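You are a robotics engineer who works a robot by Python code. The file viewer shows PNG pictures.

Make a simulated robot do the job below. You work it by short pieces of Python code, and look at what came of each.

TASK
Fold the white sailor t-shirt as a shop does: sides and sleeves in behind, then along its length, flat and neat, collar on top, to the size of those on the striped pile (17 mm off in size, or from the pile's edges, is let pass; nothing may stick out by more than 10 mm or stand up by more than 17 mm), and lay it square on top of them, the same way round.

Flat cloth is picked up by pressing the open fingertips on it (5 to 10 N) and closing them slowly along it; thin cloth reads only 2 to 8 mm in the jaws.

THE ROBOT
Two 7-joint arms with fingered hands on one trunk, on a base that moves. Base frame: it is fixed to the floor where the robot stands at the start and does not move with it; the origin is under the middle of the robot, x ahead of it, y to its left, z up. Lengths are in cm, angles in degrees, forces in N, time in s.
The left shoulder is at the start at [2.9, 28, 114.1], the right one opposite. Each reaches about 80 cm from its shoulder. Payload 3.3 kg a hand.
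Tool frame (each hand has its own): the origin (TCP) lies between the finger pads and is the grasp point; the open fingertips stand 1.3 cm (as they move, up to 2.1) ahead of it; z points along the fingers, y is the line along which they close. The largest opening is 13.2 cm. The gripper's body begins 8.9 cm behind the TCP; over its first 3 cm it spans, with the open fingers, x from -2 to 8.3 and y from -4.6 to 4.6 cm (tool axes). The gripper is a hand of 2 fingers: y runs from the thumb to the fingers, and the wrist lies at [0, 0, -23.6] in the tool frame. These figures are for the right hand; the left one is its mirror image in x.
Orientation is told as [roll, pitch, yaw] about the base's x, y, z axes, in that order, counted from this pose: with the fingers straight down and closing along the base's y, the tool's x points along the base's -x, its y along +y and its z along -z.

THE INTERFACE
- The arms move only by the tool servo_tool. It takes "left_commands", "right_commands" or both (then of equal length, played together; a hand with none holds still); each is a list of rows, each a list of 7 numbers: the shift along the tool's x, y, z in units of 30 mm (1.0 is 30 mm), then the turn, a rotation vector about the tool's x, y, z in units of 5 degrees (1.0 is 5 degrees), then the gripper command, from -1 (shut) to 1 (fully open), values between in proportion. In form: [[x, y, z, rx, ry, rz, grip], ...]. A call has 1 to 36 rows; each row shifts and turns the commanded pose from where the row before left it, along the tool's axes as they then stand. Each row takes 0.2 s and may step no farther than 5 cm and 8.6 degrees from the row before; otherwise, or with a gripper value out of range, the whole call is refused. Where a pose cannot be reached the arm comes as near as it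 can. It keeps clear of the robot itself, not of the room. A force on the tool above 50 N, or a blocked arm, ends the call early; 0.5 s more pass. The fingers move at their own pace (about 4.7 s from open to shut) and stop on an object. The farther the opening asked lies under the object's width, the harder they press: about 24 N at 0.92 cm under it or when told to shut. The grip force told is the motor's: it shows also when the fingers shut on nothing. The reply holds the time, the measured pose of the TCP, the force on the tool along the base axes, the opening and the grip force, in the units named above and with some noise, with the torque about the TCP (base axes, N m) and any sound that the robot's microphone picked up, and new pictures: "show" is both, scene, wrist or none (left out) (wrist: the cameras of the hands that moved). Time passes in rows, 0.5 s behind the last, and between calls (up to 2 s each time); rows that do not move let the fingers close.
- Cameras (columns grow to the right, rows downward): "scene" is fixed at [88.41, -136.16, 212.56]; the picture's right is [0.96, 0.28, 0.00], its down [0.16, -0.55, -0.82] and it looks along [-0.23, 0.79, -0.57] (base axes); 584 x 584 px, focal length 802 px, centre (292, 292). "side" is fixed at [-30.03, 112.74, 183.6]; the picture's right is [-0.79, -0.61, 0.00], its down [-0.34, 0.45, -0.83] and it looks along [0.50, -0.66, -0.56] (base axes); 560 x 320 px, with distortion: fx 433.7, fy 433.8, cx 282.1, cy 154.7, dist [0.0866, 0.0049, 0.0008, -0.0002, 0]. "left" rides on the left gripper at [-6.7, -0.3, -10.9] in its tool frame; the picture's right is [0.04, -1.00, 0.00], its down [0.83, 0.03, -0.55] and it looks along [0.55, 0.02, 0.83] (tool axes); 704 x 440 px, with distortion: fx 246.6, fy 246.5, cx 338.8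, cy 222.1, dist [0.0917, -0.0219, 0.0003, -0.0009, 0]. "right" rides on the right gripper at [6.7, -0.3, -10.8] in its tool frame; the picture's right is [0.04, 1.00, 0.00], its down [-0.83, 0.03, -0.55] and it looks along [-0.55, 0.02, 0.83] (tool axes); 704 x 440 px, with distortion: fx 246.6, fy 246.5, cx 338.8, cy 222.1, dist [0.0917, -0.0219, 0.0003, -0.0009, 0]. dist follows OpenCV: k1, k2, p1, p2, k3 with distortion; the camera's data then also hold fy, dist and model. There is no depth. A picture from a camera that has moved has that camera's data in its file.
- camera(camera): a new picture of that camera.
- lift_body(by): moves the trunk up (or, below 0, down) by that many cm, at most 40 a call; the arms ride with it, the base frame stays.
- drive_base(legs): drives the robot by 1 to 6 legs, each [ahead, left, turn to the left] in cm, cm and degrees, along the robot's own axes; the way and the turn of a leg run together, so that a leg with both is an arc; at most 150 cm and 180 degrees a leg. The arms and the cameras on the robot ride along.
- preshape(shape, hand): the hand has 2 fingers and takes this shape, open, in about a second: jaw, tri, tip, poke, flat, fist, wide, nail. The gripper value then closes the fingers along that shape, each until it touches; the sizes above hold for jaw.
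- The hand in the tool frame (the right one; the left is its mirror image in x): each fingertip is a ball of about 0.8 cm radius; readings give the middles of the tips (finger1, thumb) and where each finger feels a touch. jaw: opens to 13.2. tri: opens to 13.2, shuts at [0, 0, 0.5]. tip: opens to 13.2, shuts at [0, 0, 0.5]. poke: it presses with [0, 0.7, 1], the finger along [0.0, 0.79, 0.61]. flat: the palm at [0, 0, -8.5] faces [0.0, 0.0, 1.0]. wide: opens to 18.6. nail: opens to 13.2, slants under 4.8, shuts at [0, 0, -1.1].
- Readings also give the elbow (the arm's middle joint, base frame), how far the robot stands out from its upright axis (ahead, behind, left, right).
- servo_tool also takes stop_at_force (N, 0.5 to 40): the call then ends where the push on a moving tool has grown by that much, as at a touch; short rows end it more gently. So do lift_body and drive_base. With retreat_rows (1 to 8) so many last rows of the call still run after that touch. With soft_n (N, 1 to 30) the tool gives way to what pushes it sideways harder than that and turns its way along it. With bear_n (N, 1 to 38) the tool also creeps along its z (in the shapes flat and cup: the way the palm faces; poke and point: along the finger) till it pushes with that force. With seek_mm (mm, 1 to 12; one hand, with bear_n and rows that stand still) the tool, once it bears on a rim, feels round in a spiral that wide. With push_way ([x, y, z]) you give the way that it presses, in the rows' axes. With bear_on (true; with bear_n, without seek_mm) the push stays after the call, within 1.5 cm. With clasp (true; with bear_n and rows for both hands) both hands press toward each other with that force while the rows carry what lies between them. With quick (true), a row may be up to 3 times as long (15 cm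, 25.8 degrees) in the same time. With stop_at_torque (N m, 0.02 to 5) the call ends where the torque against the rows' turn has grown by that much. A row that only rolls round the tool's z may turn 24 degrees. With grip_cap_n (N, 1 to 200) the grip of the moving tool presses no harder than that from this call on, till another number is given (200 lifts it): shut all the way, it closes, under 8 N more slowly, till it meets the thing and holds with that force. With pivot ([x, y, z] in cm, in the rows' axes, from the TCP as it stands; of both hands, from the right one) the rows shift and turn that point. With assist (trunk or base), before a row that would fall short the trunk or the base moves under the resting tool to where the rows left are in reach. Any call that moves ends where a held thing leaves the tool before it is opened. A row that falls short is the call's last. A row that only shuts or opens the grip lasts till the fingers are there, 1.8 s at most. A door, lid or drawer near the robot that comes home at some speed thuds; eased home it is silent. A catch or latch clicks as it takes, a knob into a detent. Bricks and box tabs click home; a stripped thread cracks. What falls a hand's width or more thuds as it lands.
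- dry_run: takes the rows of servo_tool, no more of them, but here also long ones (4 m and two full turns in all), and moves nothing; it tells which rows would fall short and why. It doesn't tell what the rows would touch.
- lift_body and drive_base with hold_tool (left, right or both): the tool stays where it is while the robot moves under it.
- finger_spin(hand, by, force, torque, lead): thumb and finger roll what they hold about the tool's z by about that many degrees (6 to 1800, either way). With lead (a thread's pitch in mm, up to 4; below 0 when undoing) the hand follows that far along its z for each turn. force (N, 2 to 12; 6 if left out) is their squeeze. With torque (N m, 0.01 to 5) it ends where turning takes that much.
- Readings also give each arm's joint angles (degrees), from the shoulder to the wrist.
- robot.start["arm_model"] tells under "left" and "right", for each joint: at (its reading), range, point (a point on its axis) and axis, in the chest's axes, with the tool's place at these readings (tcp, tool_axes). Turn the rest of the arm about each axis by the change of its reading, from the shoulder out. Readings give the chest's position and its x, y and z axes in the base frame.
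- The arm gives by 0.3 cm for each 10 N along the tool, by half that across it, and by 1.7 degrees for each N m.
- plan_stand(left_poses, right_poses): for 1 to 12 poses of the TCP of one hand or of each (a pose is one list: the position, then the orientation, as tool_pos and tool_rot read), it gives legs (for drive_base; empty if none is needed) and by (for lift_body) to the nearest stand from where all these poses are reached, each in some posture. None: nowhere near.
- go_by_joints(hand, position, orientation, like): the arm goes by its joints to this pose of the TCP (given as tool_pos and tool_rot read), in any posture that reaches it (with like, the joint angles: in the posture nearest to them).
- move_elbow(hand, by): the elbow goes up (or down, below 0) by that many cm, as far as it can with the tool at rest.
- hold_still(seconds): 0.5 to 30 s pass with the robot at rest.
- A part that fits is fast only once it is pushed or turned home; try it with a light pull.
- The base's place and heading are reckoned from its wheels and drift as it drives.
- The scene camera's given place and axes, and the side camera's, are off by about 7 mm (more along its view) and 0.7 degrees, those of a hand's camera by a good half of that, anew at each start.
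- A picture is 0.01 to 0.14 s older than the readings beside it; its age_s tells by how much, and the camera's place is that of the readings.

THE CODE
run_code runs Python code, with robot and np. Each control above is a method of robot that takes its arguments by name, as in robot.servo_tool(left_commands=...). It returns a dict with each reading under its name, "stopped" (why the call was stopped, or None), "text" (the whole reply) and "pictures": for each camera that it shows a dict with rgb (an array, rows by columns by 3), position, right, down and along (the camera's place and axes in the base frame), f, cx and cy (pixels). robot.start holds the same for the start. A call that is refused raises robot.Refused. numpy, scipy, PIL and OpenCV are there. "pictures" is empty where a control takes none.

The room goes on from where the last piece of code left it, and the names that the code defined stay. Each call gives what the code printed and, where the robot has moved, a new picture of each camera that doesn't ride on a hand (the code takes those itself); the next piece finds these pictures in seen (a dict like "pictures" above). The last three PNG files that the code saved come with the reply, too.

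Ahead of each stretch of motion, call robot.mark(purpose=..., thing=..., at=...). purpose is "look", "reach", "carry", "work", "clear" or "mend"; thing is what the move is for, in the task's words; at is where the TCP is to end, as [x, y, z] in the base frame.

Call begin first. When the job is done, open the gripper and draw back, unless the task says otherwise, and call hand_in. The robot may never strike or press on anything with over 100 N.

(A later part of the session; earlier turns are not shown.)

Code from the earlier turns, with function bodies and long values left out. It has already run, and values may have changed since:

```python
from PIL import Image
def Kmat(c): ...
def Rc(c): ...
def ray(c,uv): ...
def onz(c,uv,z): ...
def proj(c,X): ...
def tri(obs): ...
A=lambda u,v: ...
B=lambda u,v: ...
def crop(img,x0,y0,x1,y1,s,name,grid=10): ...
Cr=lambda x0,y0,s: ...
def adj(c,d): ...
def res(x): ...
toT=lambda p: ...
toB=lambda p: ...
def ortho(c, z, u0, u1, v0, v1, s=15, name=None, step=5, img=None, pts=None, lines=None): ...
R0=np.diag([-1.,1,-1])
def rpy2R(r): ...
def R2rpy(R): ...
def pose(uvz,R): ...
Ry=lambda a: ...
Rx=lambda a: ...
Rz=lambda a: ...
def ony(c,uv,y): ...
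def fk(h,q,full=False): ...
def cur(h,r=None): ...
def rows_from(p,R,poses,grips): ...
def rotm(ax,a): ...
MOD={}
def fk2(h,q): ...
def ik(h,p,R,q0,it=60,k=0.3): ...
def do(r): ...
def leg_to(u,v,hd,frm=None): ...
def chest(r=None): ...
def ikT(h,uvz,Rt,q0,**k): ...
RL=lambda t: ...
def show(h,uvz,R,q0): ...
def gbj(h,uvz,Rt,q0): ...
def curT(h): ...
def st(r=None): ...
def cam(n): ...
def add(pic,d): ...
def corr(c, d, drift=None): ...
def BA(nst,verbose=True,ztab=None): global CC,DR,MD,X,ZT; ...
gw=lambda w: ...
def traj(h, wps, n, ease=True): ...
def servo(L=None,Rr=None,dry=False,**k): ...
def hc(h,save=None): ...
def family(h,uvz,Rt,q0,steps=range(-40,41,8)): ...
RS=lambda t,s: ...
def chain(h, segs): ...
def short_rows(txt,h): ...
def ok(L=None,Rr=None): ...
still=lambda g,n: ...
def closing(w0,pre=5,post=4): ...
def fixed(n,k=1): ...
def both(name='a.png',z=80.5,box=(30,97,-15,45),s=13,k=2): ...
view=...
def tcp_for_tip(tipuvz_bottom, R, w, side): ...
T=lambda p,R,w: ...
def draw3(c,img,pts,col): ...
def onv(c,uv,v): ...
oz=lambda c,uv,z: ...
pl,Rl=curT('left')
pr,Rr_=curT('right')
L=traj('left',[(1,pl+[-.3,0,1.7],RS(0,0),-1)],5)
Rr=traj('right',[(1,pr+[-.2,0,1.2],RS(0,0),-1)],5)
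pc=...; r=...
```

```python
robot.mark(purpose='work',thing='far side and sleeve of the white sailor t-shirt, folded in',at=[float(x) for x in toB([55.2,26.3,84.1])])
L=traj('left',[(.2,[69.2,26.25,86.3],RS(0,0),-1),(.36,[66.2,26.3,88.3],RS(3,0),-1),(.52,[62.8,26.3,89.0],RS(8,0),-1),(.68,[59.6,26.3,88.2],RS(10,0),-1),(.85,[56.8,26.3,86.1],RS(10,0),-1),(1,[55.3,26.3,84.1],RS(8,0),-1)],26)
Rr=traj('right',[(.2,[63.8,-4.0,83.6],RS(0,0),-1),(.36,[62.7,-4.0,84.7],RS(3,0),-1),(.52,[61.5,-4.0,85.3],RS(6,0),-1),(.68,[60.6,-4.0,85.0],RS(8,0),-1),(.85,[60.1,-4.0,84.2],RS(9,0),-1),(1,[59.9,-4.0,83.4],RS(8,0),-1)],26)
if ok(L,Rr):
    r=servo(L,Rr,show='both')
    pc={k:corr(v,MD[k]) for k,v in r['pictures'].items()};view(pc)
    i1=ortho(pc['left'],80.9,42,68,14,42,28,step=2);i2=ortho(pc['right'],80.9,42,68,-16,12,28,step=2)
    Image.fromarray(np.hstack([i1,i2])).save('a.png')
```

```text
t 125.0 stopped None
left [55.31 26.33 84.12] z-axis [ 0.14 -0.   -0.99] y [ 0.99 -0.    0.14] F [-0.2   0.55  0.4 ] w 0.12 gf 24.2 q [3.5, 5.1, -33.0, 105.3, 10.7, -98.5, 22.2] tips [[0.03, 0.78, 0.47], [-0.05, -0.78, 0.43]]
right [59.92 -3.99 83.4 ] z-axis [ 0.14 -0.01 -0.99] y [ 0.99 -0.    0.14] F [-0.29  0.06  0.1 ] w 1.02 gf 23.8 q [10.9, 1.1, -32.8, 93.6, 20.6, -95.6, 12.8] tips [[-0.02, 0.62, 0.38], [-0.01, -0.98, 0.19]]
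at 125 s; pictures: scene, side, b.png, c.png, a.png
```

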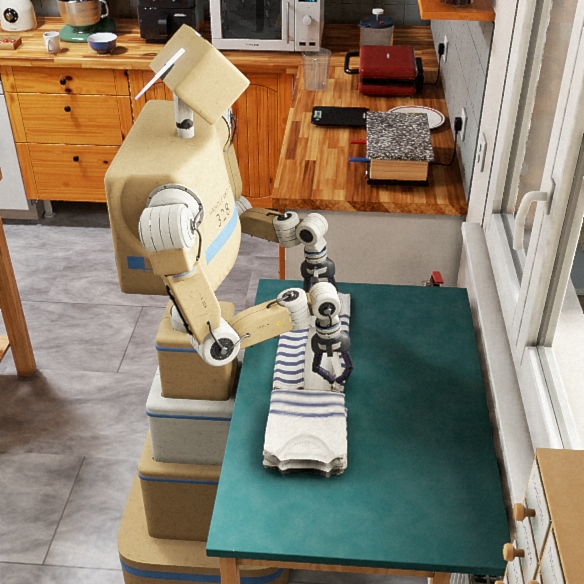

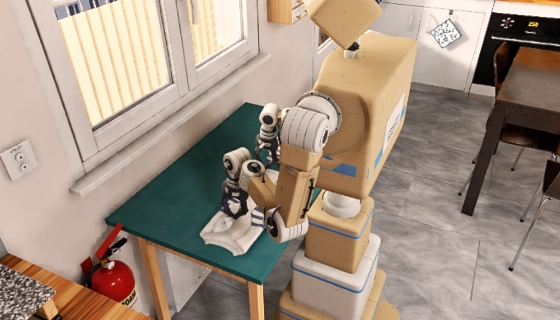

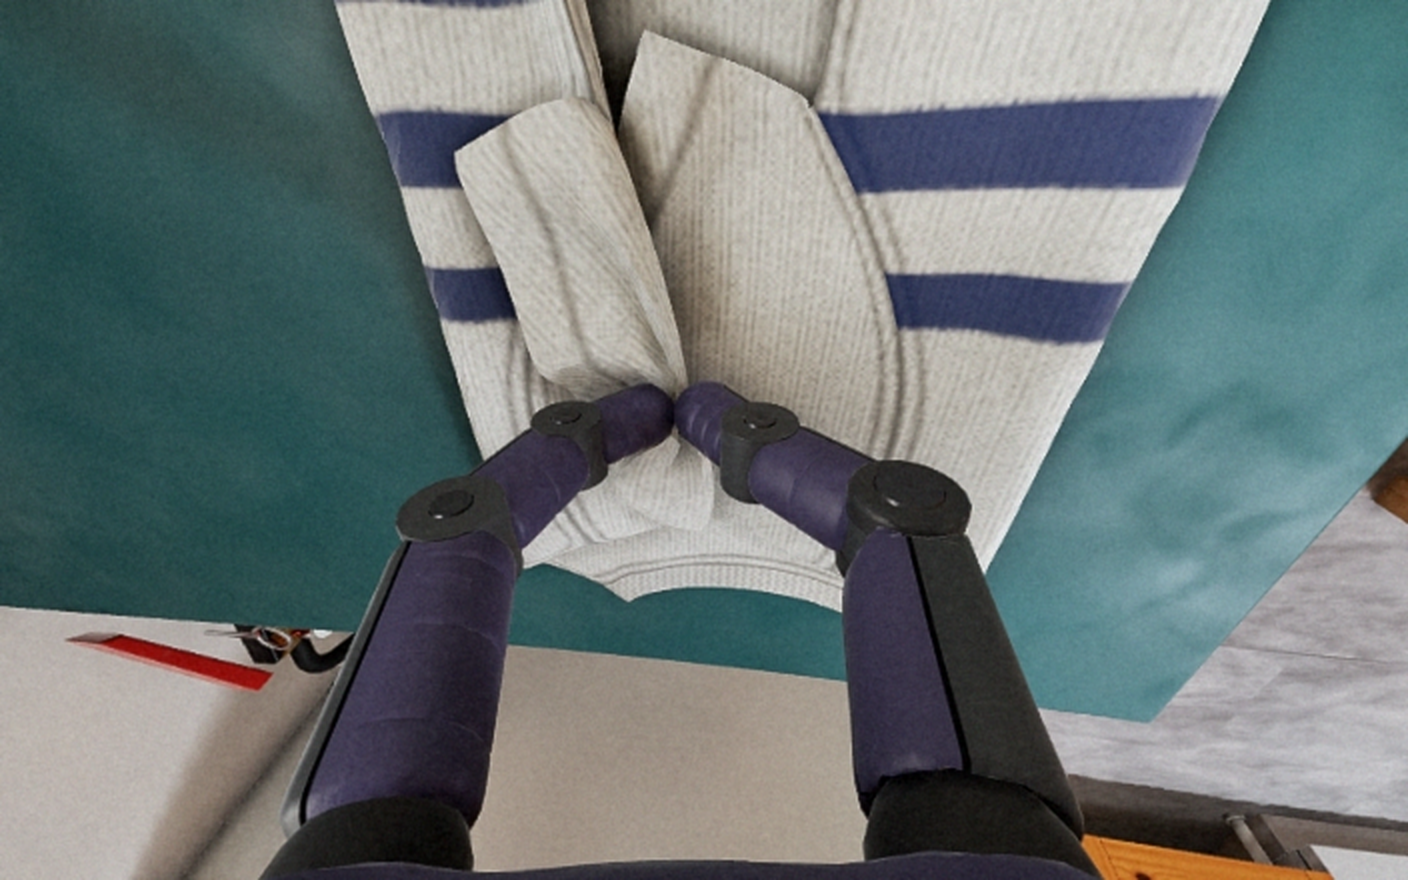

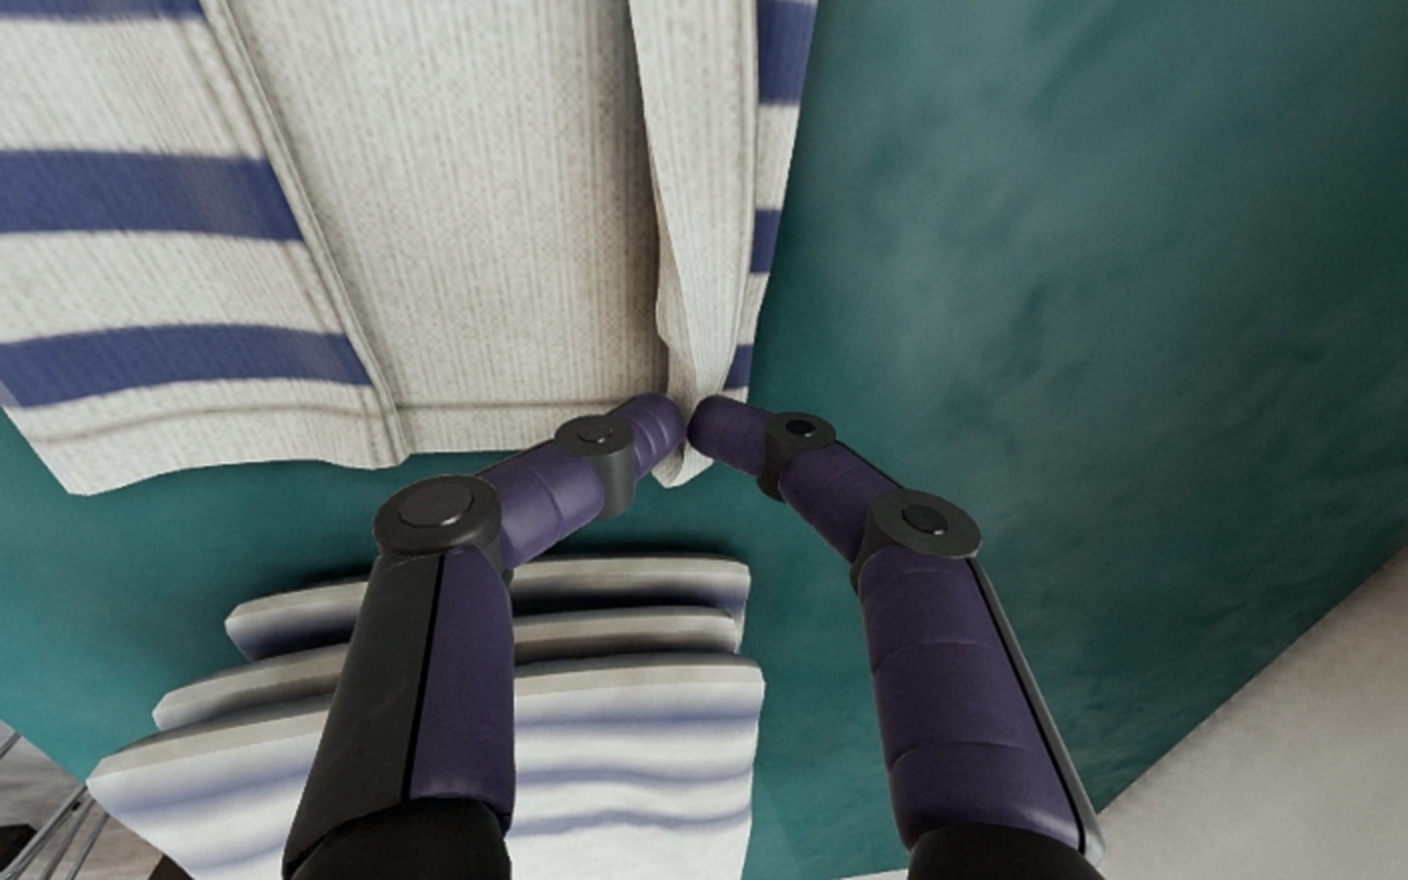

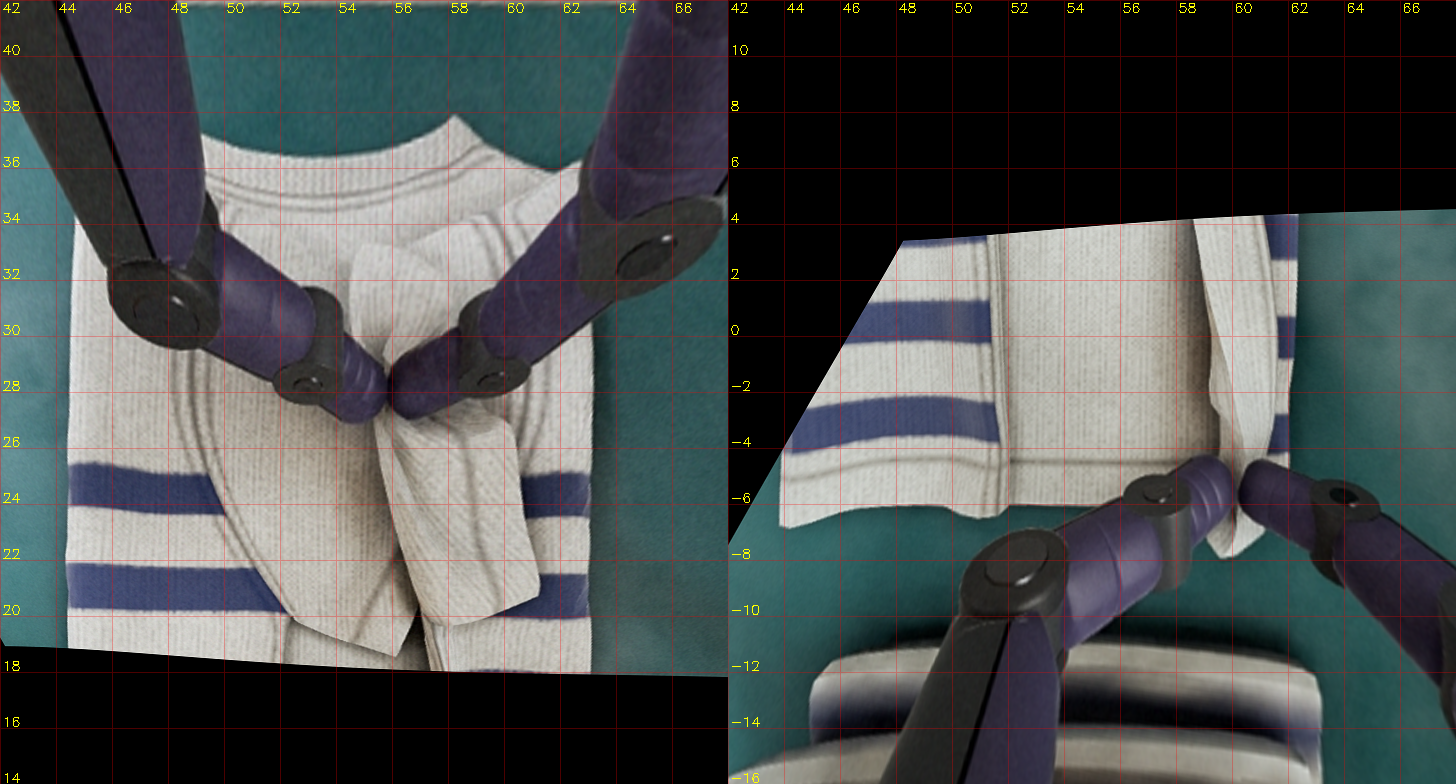

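```python
Tf=lambda p,R,w:tcp_for_tip(p,R,w,+1)
L=traj('left',[(.25,[55.2,26.3,83.9],RS(4,0),-1),(1,[55.2,26.3,84.6],RS(-4,0),gw(5.5))],13,ease=False)
Rr=traj('right',[(.25,[59.8,-4,83.0],RS(4,0),-1),(1,Tf([61.2,-4,81.9],RS(-7,0),4.5),RS(-7,0),gw(4.5))],13,ease=False)
for rows,w in((L,5.5),(Rr,4.5)):
    for i,row in enumerate(rows): row[6]=-1 if i<3 else gw(w)
if ok(L,Rr):
    r=servo(L,Rr,show='both')
    pc={k:corr(v,MD[k]) for k,v in r['pictures'].items()};view(pc)
    i1=ortho(pc['left'],82,42,68,14,42,28,step=2);i2=ortho(pc['right'],81.5,42,68,-16,12,28,step=2)
    Image.fromarray(np.hstack([i1,i2])).save('a.png')
```

```text
t 128.3 stopped None
left [55.19 26.33 84.57] z-axis [-0.07  0.01 -1.  ] y [ 1.   -0.   -0.07] F [0.04 0.2  0.5 ] w 5.55 gf 0.1 q [9.4, -2.1, -25.5, 96.3, 10.0, -109.1, 15.4] tips [[-0.02, 3.58, 0.51], [0.0, -3.61, 0.52]]
right [58.11 -3.99 83.51] z-axis [-0.12 -0.   -0.99] y [ 0.99  0.   -0.12] F [0.04 0.2  0.  ] w 4.53 gf 0.0 q [16.4, -4.8, -24.9, 83.6, 18.3, -107.1, 7.7] tips [[0.01, 3.07, 0.47], [-0.01, -3.11, 0.52]]
at 128 s; pictures: scene, side, b.png, c.png, a.png
```

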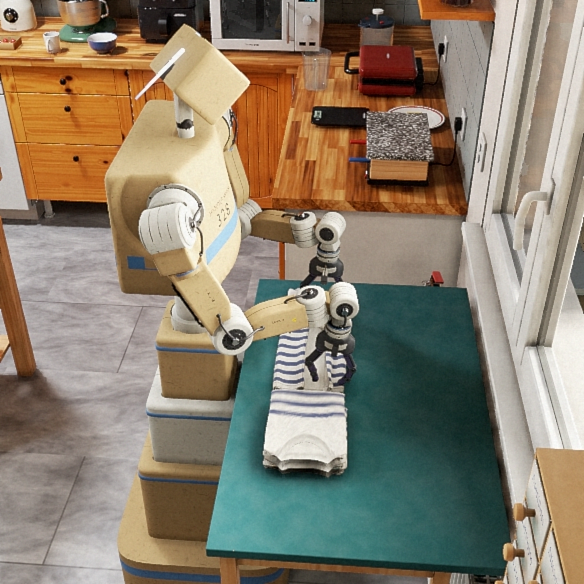

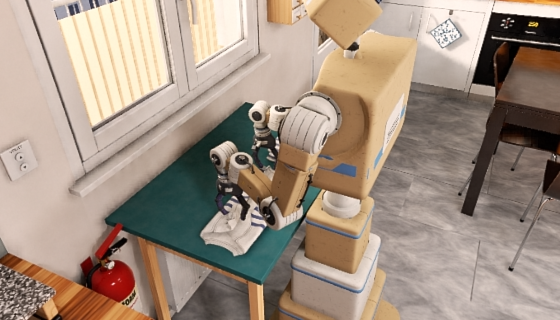

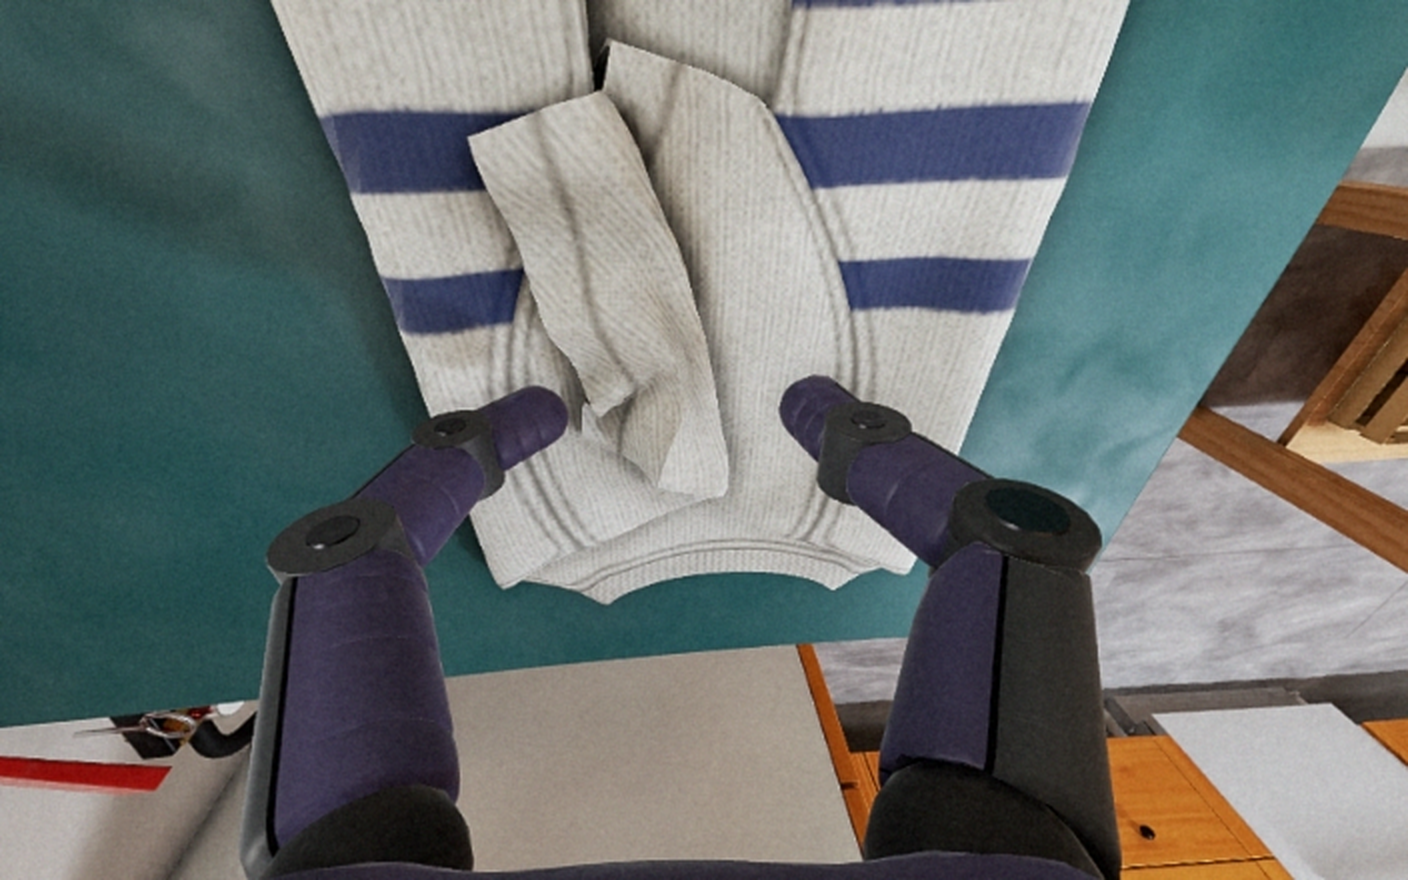

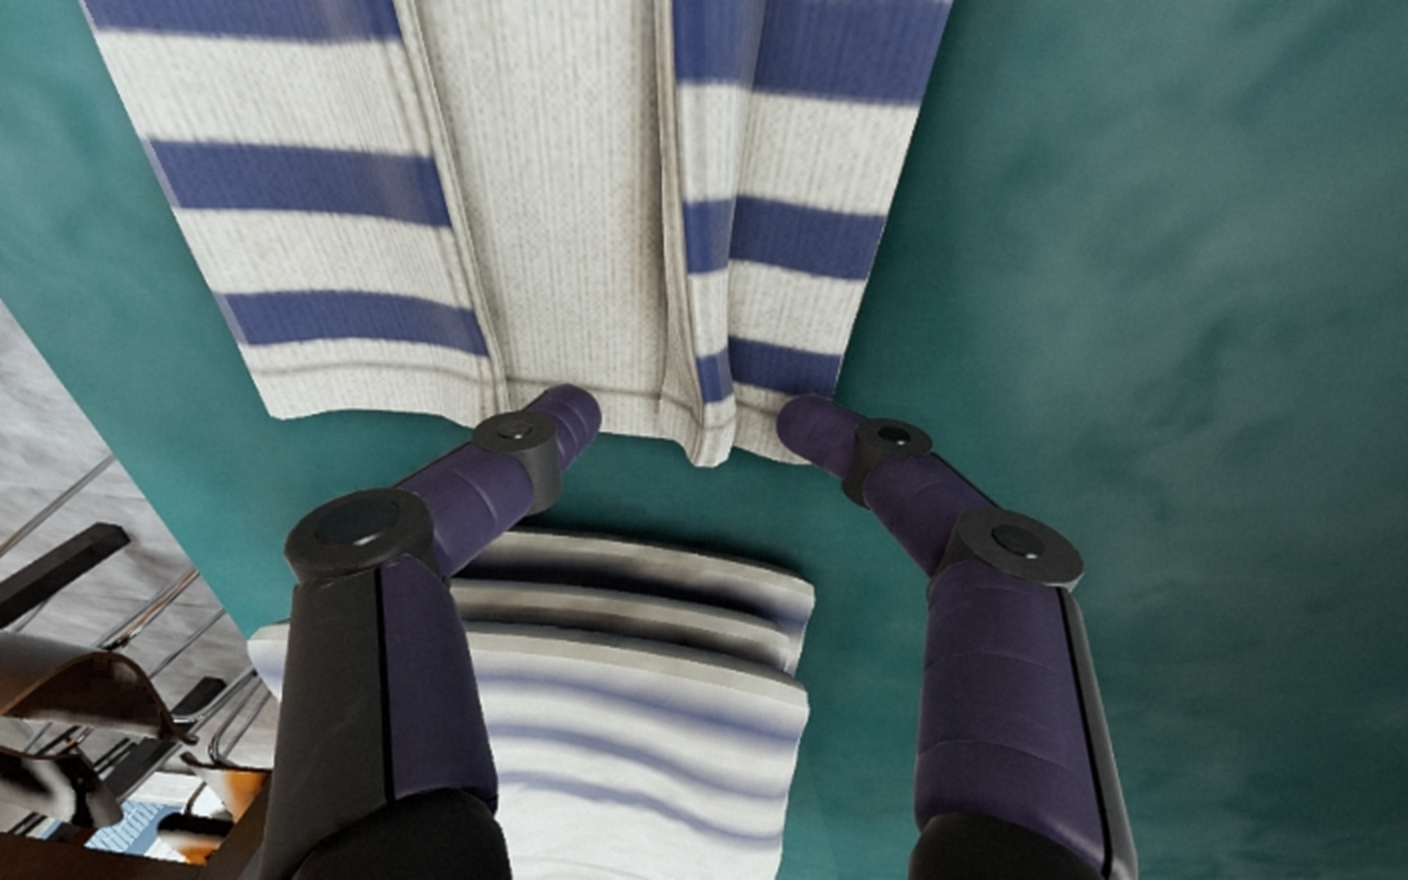

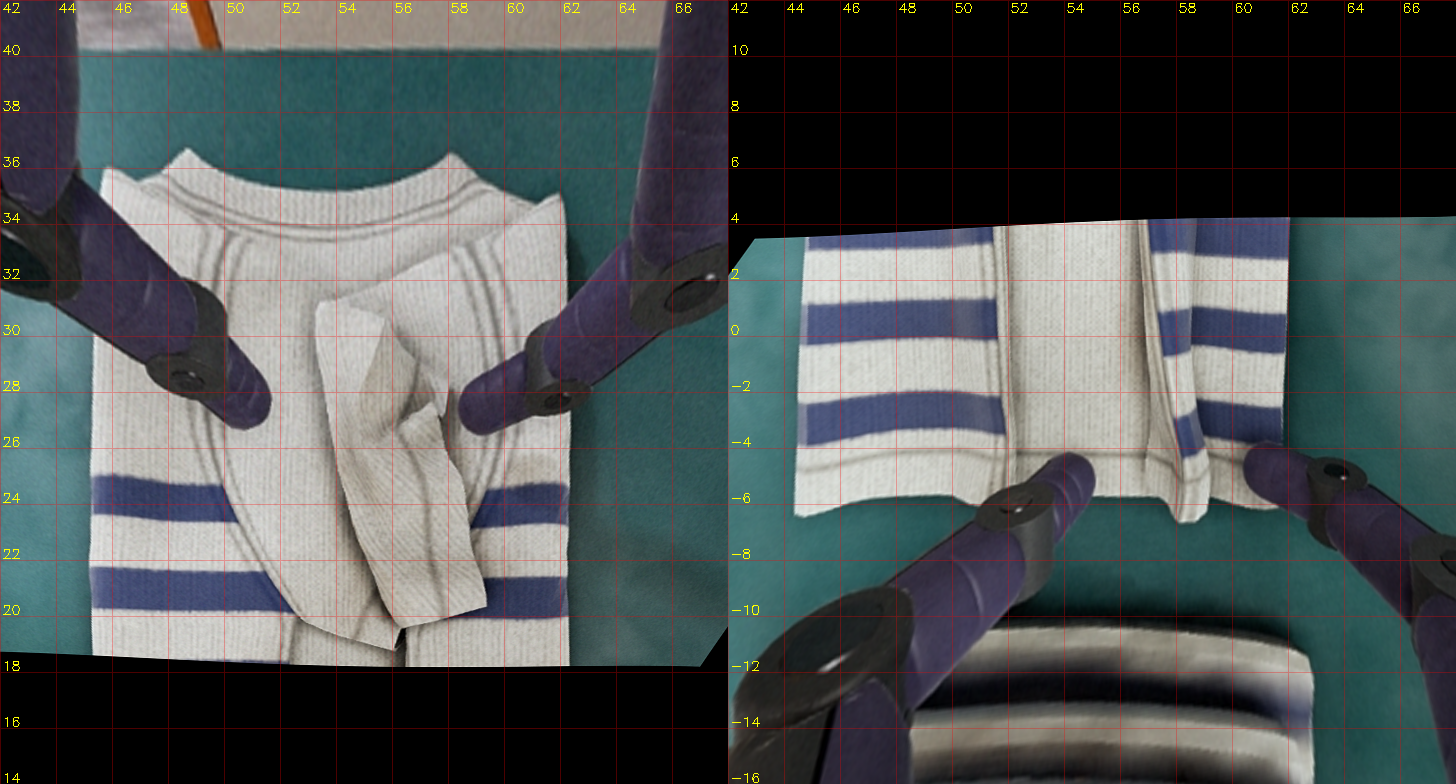

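```python
robot.mark(purpose='work',thing='far sleeve and side of the white sailor t-shirt, stroked flat',at=[float(x) for x in toB([45,25.5,84.5])])
w=5.5;R_=RS(-7,0);w2=4.5;R2=RS(-9.5,0)
L=traj('left',[(.17,Tf([60.4,24.8,83.0],R_,w),R_,gw(w)),(.3,Tf([59.8,24.6,82.0],R_,w),R_,gw(w)),(.55,Tf([55.5,24.6,81.8],R_,w),R_,gw(w)),(.8,Tf([50.5,25.2,81.9],R_,w),R_,gw(w)),(1,Tf([47.2,25.8,82.6],RS(-5,0),w),RS(-5,0),gw(w))],30)
Rr=traj('right',[(.25,Tf([60.2,-4,81.4],R2,w2),R2,gw(w2)),(.5,Tf([58,-4,81.1],R2,w2),R2,gw(w2)),(.75,Tf([55.5,-4,81.05],R2,w2),R2,gw(w2)),(1,Tf([54.6,-4.6,83.8],RS(-3,0),w2),RS(-3,0),gw(w2))],30)
if ok(L,Rr):
    r=servo(L,Rr,show='both')
    pc={k:corr(v,MD[k]) for k,v in r['pictures'].items()};view(pc)
    i1=ortho(pc['left'],81.7,40,66,14,42,28,step=2);i2=ortho(pc['right'],81.5,40,66,-16,12,28,step=2)
    Image.fromarray(np.hstack([i1,i2])).save('a.png')
```

```text
t 134.5 stopped None
left [43.7  25.79 84.21] z-axis [-0.09  0.   -1.  ] y [ 1.   -0.   -0.09] F [0.55 0.2  1.  ] w 5.55 gf 0.1 q [-6.9, 6.0, -35.4, 115.8, 10.5, -111.0, 25.4] tips [[-0.02, 3.58, 0.51], [0.0, -3.61, 0.52]]
right [51.55 -4.65 85.28] z-axis [-0.05  0.01 -1.  ] y [ 1.    0.   -0.05] F [ 0.1  -0.02 -0.1 ] w 4.53 gf 0.1 q [4.4, 3.2, -32.6, 106.4, 19.0, -111.5, 14.6] tips [[0.01, 3.07, 0.47], [-0.01, -3.11, 0.52]]
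at 135 s; pictures: scene, side, b.png, c.png, a.png
```

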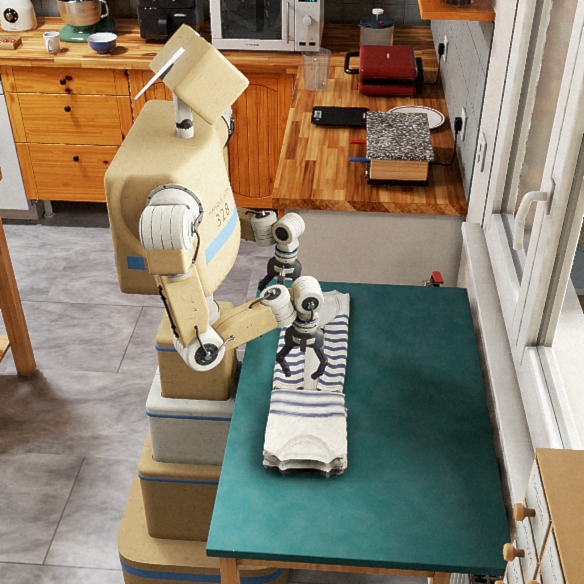

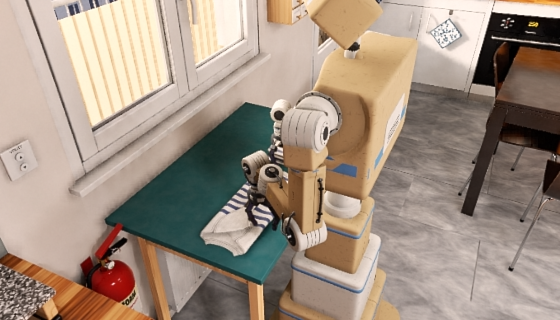

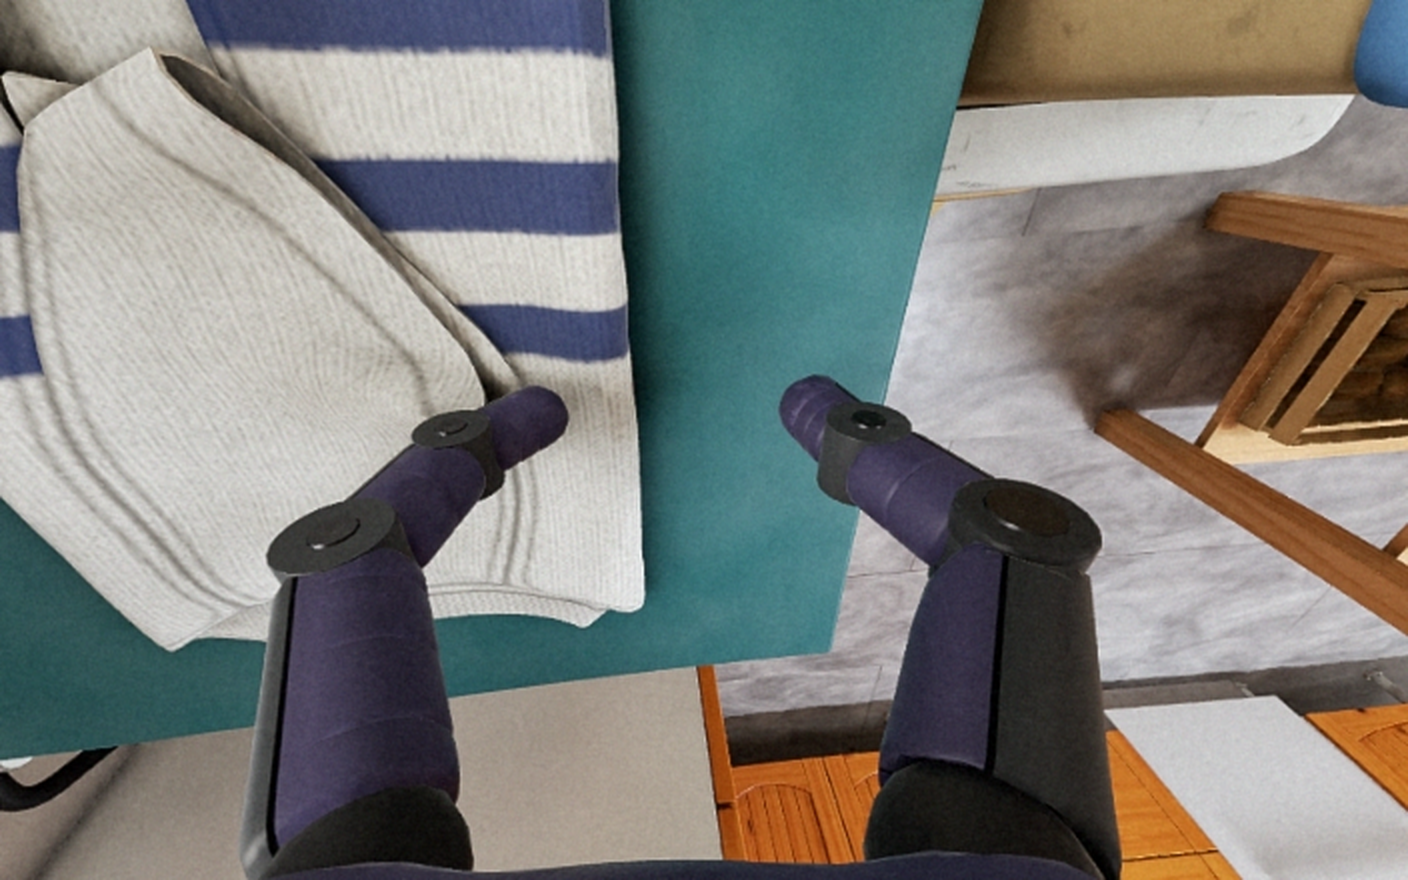

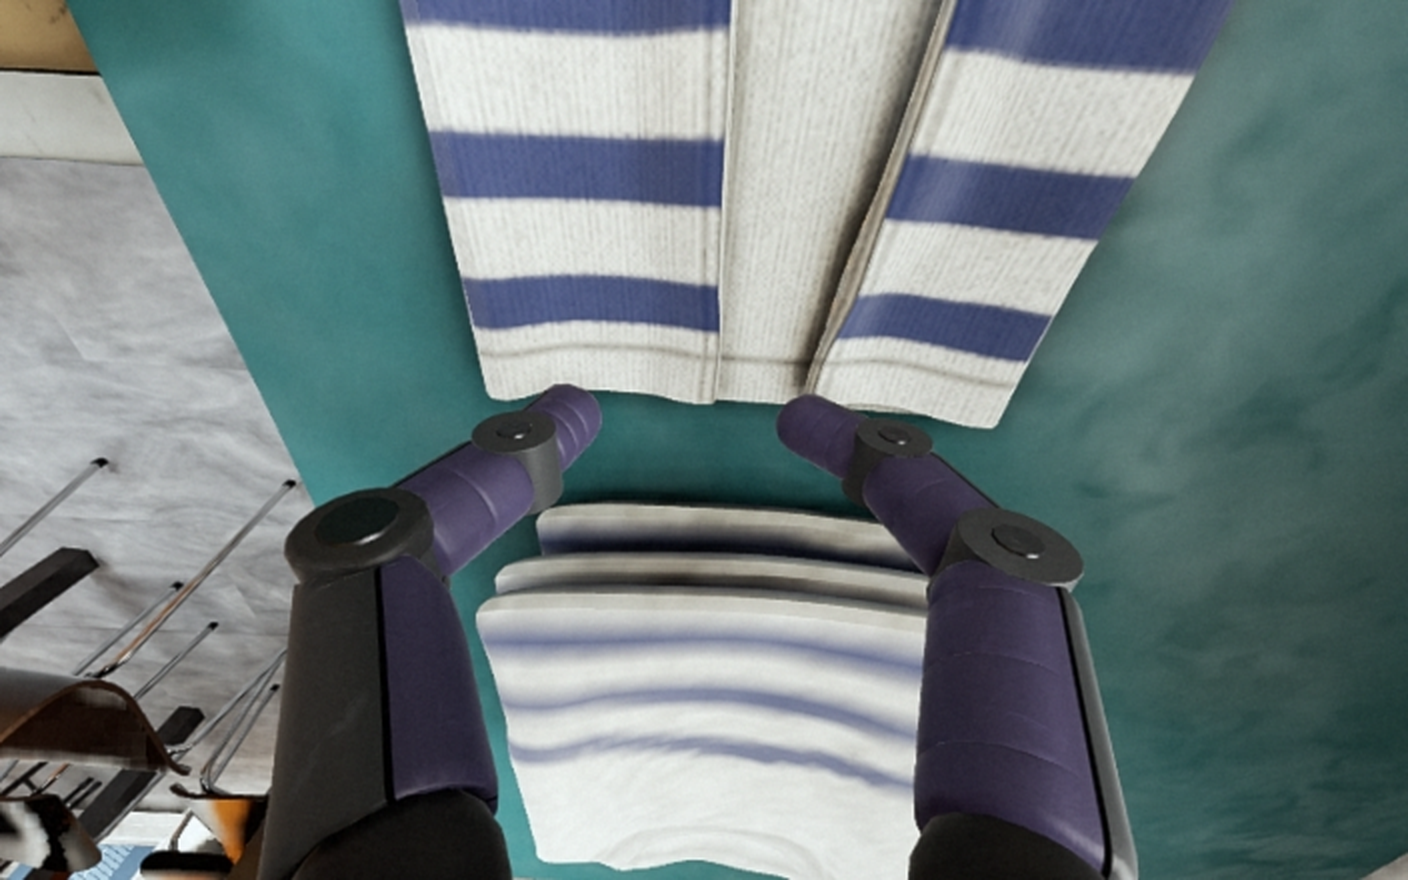

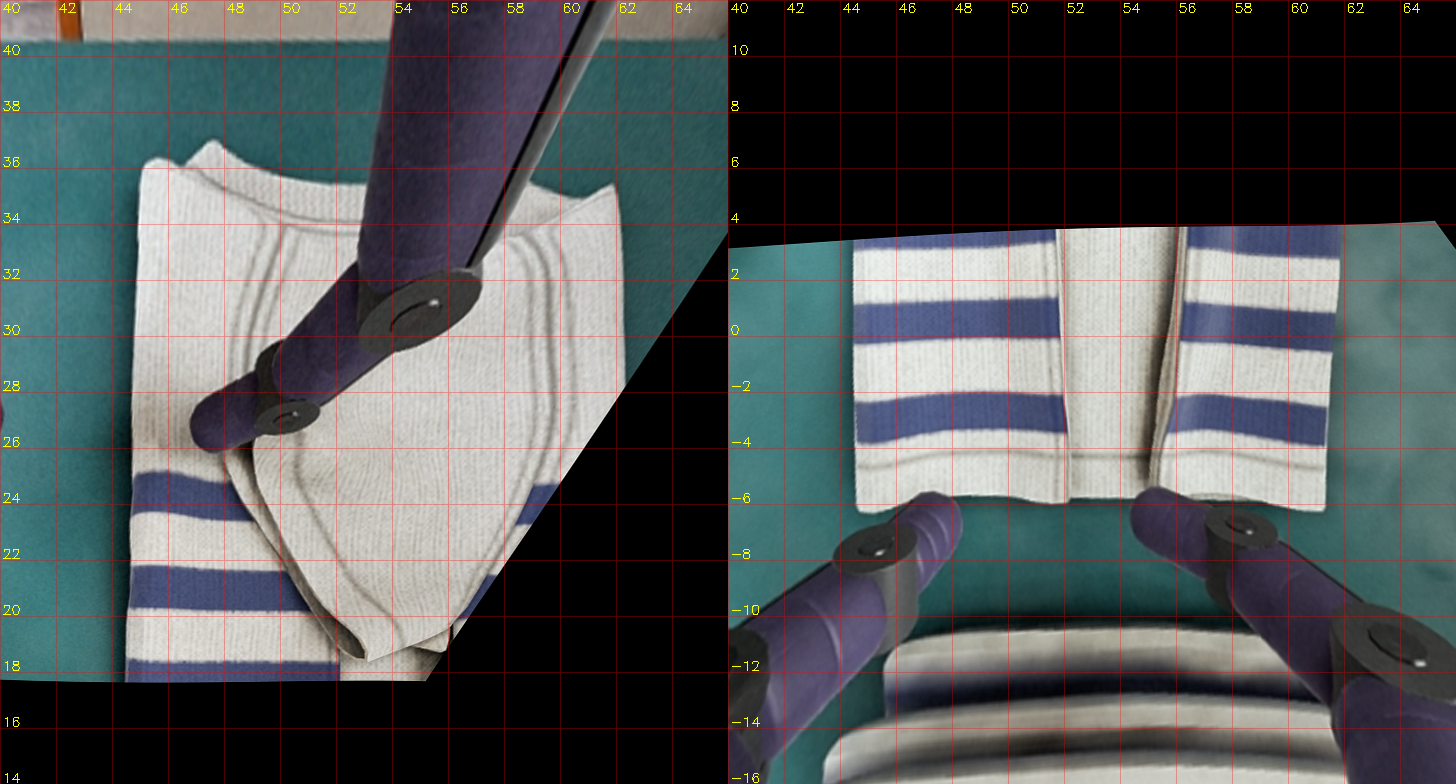

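```python
def boxdist(p,lo,hi,rad):
    q=np.maximum(np.maximum(lo+rad-p,p-(hi-rad)),0);return np.linalg.norm(q,axis=-1)-rad
LO=np.array([-16,-21.0,-30]);HI=np.array([10.0,21.0,9])
def clear_chest(h,q):
    p,R,P_,A_=fk2(h,q)
    t=np.linspace(0,1,8)[:,None]
    ua=P_[2]+(P_[3]-P_[2])*t;fa=P_[3]+(P_[4]-P_[3])*t;wr=P_[4]+(P_[5]-P_[4])*t;hd=P_[5]+(p-R[:,2]*6-P_[5])*t
    return min(boxdist(ua,LO,HI,2.5).min()-4.3,boxdist(fa,LO,HI,2.5).min()-5,boxdist(wr,LO,HI,2.5).min()-6.5,boxdist(hd,LO,HI,2.5).min()-6)
for h,q in(('right',[29.2,-8.3,-31.5,76.4,26.6,-101.9,5.9]),('left',[11,-7,-54,93,16,-106,39]),('left',[15,-7,-43,88,17,-104,26]),('left',[20,-8,-30,81,17,-102,15]),('left',[25,-8,-22,73,13,-99,10]),('left',[42.6,-11.5,-11,36.7,5.4,-80,10]),('left',[45.1,-11.9,-9.9,31,4.8,-77,10]),('right',[24.1,-8.5,-19.3,66.7,16.2,-92.5,4.9]),('left',[54,-14,-14,22,-13,-76,32])):
    print(h,q,round(clear_chest(h,np.array(q,float)),2))
rng=np.random.default_rng(0)
def solve_all(h,p,R,n=40):
    lim=MOD[h]['lim'];out=[]
    for i in range(n):
        q0=rng.uniform(lim[:,0],lim[:,1])*0.8;q0[0]=rng.uniform(0,120);q0[3]=rng.uniform(30,120)
        q,e,m,P_=ik(h,p,R,q0,it=45)
        if e<.1: out.append((min(m,10*clear_chest(h,q)+5),m,clear_chest(h,q),q))
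    out.sort(key=lambda a:-a[0]);return out
import time;t0=time.time()
RV=R0.copy()
for dz in (5,18,30):
  for x in (24,35):
    for y in (-15,-5,5,15):
        best=None
        for nm,Rb in(('camnear',RV),('camfar',Rz(180)@RV)):
            o=solve_all('right',np.array([x,y,82-114.1-dz]),Rb,14)
            if o and (best is None or o[0][0]>best[1][0]):best=(nm,o[0])
        print(dz,x,y,None if best is None else (best[0],round(best[1][1],1),round(best[1][2],1),np.round(best[1][3]).astype(int).tolist()))
print(time.time()-t0)
```

```text
right [29.2, -8.3, -31.5, 76.4, 26.6, -101.9, 5.9] 0.61
left [11, -7, -54, 93, 16, -106, 39] -4.28
left [15, -7, -43, 88, 17, -104, 26] -2.15
left [20, -8, -30, 81, 17, -102, 15] -0.6
left [25, -8, -22, 73, 13, -99, 10] 0.13
left [42.6, -11.5, -11, 36.7, 5.4, -80, 10] 0.47
left [45.1, -11.9, -9.9, 31, 4.8, -77, 10] 0.51
right [24.1, -8.5, -19.3, 66.7, 16.2, -92.5, 4.9] 0.31
left [54, -14, -14, 22, -13, -76, 32] 0.49
5 24 -15 ('camnear', np.float64(16.4), np.float64(5.1), [96, 12, -116, 128, -67, -10, 112])
5 24 -5 ('camnear', np.float64(16.3), np.float64(2.3), [95, -7, -112, 111, -67, -3, 116])
5 24 5 None
5 24 15 None
5 35 -15 ('camfar', np.float64(18.0), np.float64(5.3), [95, 14, -115, 101, -66, 1, -94])
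5 35 -5 ('camfar', np.float64(18.0), np.float64(2.6), [95, -5, -114, 85, -66, 7, -90])
5 35 5 None
5 35 15 None
18 24 -15 ('camfar', np.float64(22.0), np.float64(5.1), [71, 13, -119, 105, -62, -26, -90])
18 24 -5 ('camnear', np.float64(16.0), np.float64(2.5), [68, -5, -114, 88, -68, -22, 94])
18 24 5 ('camfar', np.float64(0.0), np.float64(-1.1), [58, -23, -102, 57, -75, -25, -101])
18 24 15 None
18 35 -15 ('camfar', np.float64(21.6), np.float64(4.9), [72, 12, -111, 79, -62, -13, -113])
18 35 -5 ('camnear', np.float64(15.7), np.float64(2.1), [67, -7, -106, 58, -68, -12, 66])
18 35 5 None
18 35 15 None
30 24 -15 ('camfar', np.float64(34.3), np.float64(4.9), [48, 13, -110, 74, -50, -32, -122])
30 24 -5 ('camnear', np.float64(21.5), np.float64(1.6), [26, -1, -68, 56, -50, -58, 21])
30 24 5 None
30 24 15 None
30 35 -15 ('camnear', np.float64(26.7), np.float64(3.4), [36, 4, -58, 39, -50, -46, 1])
30 35 -5 ('camnear', np.float64(5.5), np.float64(-1.5), [33, -18, -36, 21, -12, -57, -41])
30 35 5 None
30 35 15 None
6.767489910125732
at 135 s; pictures: none, as the robot has not moved
```

```python
RVt=R0.copy()   # tool y=+v
def fam_best(h,p,R,q0):
    q,e,m,P_=ik(h,p,R,q0,it=80);return q,e,m
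for dz in (18,22,25,28):
    print('trunk',dz)
    for (x,y,z) in ((30,38,81.5),(30,30,91),(30,22,94),(30,14,90),(30,8.5,84),(30,7,81.5),(30,7,91),(30,5,82)):
        q,e,m=fam_best('left',np.array([x,y,z-114.1-dz]),RVt,[5,5,-30,95,10,-100,110])
        print('  ',x,y,z,np.round(q).astype(int).tolist(),round(e,2),round(m,1))
```

```text
trunk 18
   30 38 81.5 [0, 2, 14, 99, 14, -100, 62] 0.0 14.6
   30 30 91 [2, 5, -1, 119, 9, -115, 83] 4.23 0.0
   30 22 94 [7, 3, -17, 122, 9, -115, 100] 9.33 0.0
   30 14 90 [9, 2, -33, 110, 14, -115, 111] 1.96 0.0
   30 8.5 84 [11, -2, -45, 93, 28, -105, 108] 0.0 10.5
   30 7 81.5 [11, -5, -46, 86, 31, -99, 105] 0.0 16.5
   30 7 91 [16, -4, -45, 103, 18, -115, 118] 2.03 0.0
   30 5 82 [13, -8, -48, 83, 32, -99, 107] 0.0 15.3
trunk 22
   30 38 81.5 [0, 0, 18, 91, 5, -92, 66] 0.0 23.2
   30 30 91 [-1, 5, -2, 113, 13, -112, 81] 0.0 2.6
   30 22 94 [3, 4, -18, 116, 11, -115, 98] 2.58 0.0
   30 14 90 [7, 2, -35, 104, 19, -110, 107] 0.0 5.3
   30 8.5 84 [9, -5, -42, 85, 30, -96, 103] 0.0 18.2
   30 7 81.5 [9, -8, -40, 77, 25, -89, 106] 0.0 14.8
   30 7 91 [14, -3, -47, 96, 25, -110, 113] 0.0 4.8
   30 5 82 [10, -10, -42, 75, 24, -89, 109] 0.0 12.8
trunk 25
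   30 38 81.5 [1, 1, 20, 84, -5, -85, 75] 0.0 23.8
   30 30 91 [-2, 4, -3, 108, 15, -106, 78] 0.0 8.9
   30 22 94 [2, 5, -19, 112, 14, -112, 96] 0.0 2.6
   30 14 90 [6, 2, -36, 99, 23, -103, 103] 0.0 11.5
   30 8.5 84 [8, -7, -38, 78, 24, -89, 105] 0.0 16.1
   30 7 81.5 [9, -9, -36, 70, 16, -82, 112] 0.0 13.6
   30 7 91 [13, -4, -47, 91, 29, -104, 108] 0.0 10.9
   30 5 82 [10, -11, -39, 68, 16, -82, 114] 0.0 11.7
trunk 28
   30 38 81.5 [2, 3, 19, 75, -11, -78, 82] 0.0 26.2
   30 30 91 [-3, 3, -2, 102, 16, -100, 76] 0.0 15.3
   30 22 94 [0, 5, -19, 107, 17, -106, 94] 0.0 9.0
   30 14 90 [5, 0, -34, 92, 25, -97, 99] 0.0 18.0
   30 8.5 84 [8, -8, -34, 71, 15, -82, 110] 0.0 14.8
   30 7 81.5 [10, -10, -34, 61, 9, -75, 117] 0.0 12.7
   30 7 91 [11, -6, -45, 85, 31, -97, 105] 0.0 17.2
   30 5 82 [12, -12, -37, 58, 9, -75, 119] 0.0 10.7
at 135 s; pictures: none, as the robot has not moved
```

```python
RV=lambda t,s,yaw=0:Rz(yaw)@Rx(s)@Ry(-t)@RVt   # closing along v; t: fingers lean to +u; s: fingers lean to +v
robot.mark(purpose='reach',thing='collar end of the white sailor t-shirt',at=[float(x) for x in toB([53.6,32.05,81.7])])
r=do(robot.lift_body(by=7));st()
L=traj('left',[(1,[53.6,32.05,87.5],RV(0,-3),gw(5.4))],18)
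Rr=traj('right',[(1,[44,-18,93],RV(0,0),gw(4.5))],18)
if ok(L,Rr):
    r=servo(L,Rr)
    lg=leg_to(23,-9.5,0);print(lg)
    r=do(robot.drive_base(legs=[lg],hold_tool='left',stop_at_force=10));st();print(toT(r['chest position']),r['robot x, y, heading'])
    pc={k:hc(k) for k in('left','right')};pc['scene']=fixed('scene',2);pc['side']=fixed('side',2);view(pc,box=(30,80,-40,45),z=81.3,s=13)
```

```text
t 135.9 stopped None
left [43.68 25.73 91.14] z-axis [-0.09  0.   -1.  ] y [ 1.   -0.   -0.09] F [0.27 0.35 1.2 ] w 5.55 gf 0.0 q [-7.8, 5.4, -34.3, 115.8, 7.8, -110.5, 26.8] tips [[-0.02, 3.58, 0.51], [0.0, -3.61, 0.52]]
right [51.57 -4.64 92.22] z-axis [-0.05  0.01 -1.  ] y [ 1.    0.   -0.05] F [0. 0. 0.] w 4.53 gf 0.1 q [3.1, 1.4, -29.1, 106.2, 12.4, -111.1, 17.4] tips [[0.01, 3.07, 0.47], [-0.01, -3.11, 0.52]]
t 140.0 stopped None
left [53.58 32.08 87.61] z-axis [ 0.   -0.05 -1.  ] y [ 0.    1.   -0.05] F [ 0.76  1.78 -1.  ] w 5.55 gf 0.2 q [1.3, 2.3, -21.9, 98.4, 36.1, -99.0, 75.8] tips [[-0.02, 3.58, 0.51], [0.0, -3.61, 0.52]]
right [ 43.91 -18.01  93.15] z-axis [-0.   -0.01 -1.  ] y [-0.    1.   -0.01] F [ 0.1  -0.02 -0.2 ] w 4.53 gf 0.1 q [-20.9, -0.3, 1.7, 129.6, -0.2, -108.6, -91.1] tips [[0.01, 3.07, 0.47], [-0.01, -3.11, 0.52]]
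[-0.10862793456084385, -20.274477527152197, -0.3999999999999968]
t 144.5 stopped None
left [53.7  32.32 87.57] z-axis [ 0.   -0.06 -1.  ] y [-0.    1.   -0.06] F [ 0.31  0.04 -0.4 ] w 5.55 gf 0.0 q [5.0, 3.6, 19.7, 91.9, 29.6, -100.0, 40.8] tips [[-0.02, 3.58, 0.51], [0.0, -3.61, 0.52]]
right [ 43.79 -38.09  93.17] z-axis [-0.   -0.01 -1.  ] y [ 0.01  1.   -0.01] F [-0.2   0.04  0.  ] w 4.53 gf 0.0 q [-20.9, -0.3, 1.7, 129.6, -0.2, -108.6, -91.0] tips [[0.01, 3.07, 0.47], [-0.01, -3.11, 0.52]]
[ 23.23  -9.23 139.12] [24.54, -4.79, 11.3]
at 144 s; pictures: scene, side, a.png, b.png, c.png
```

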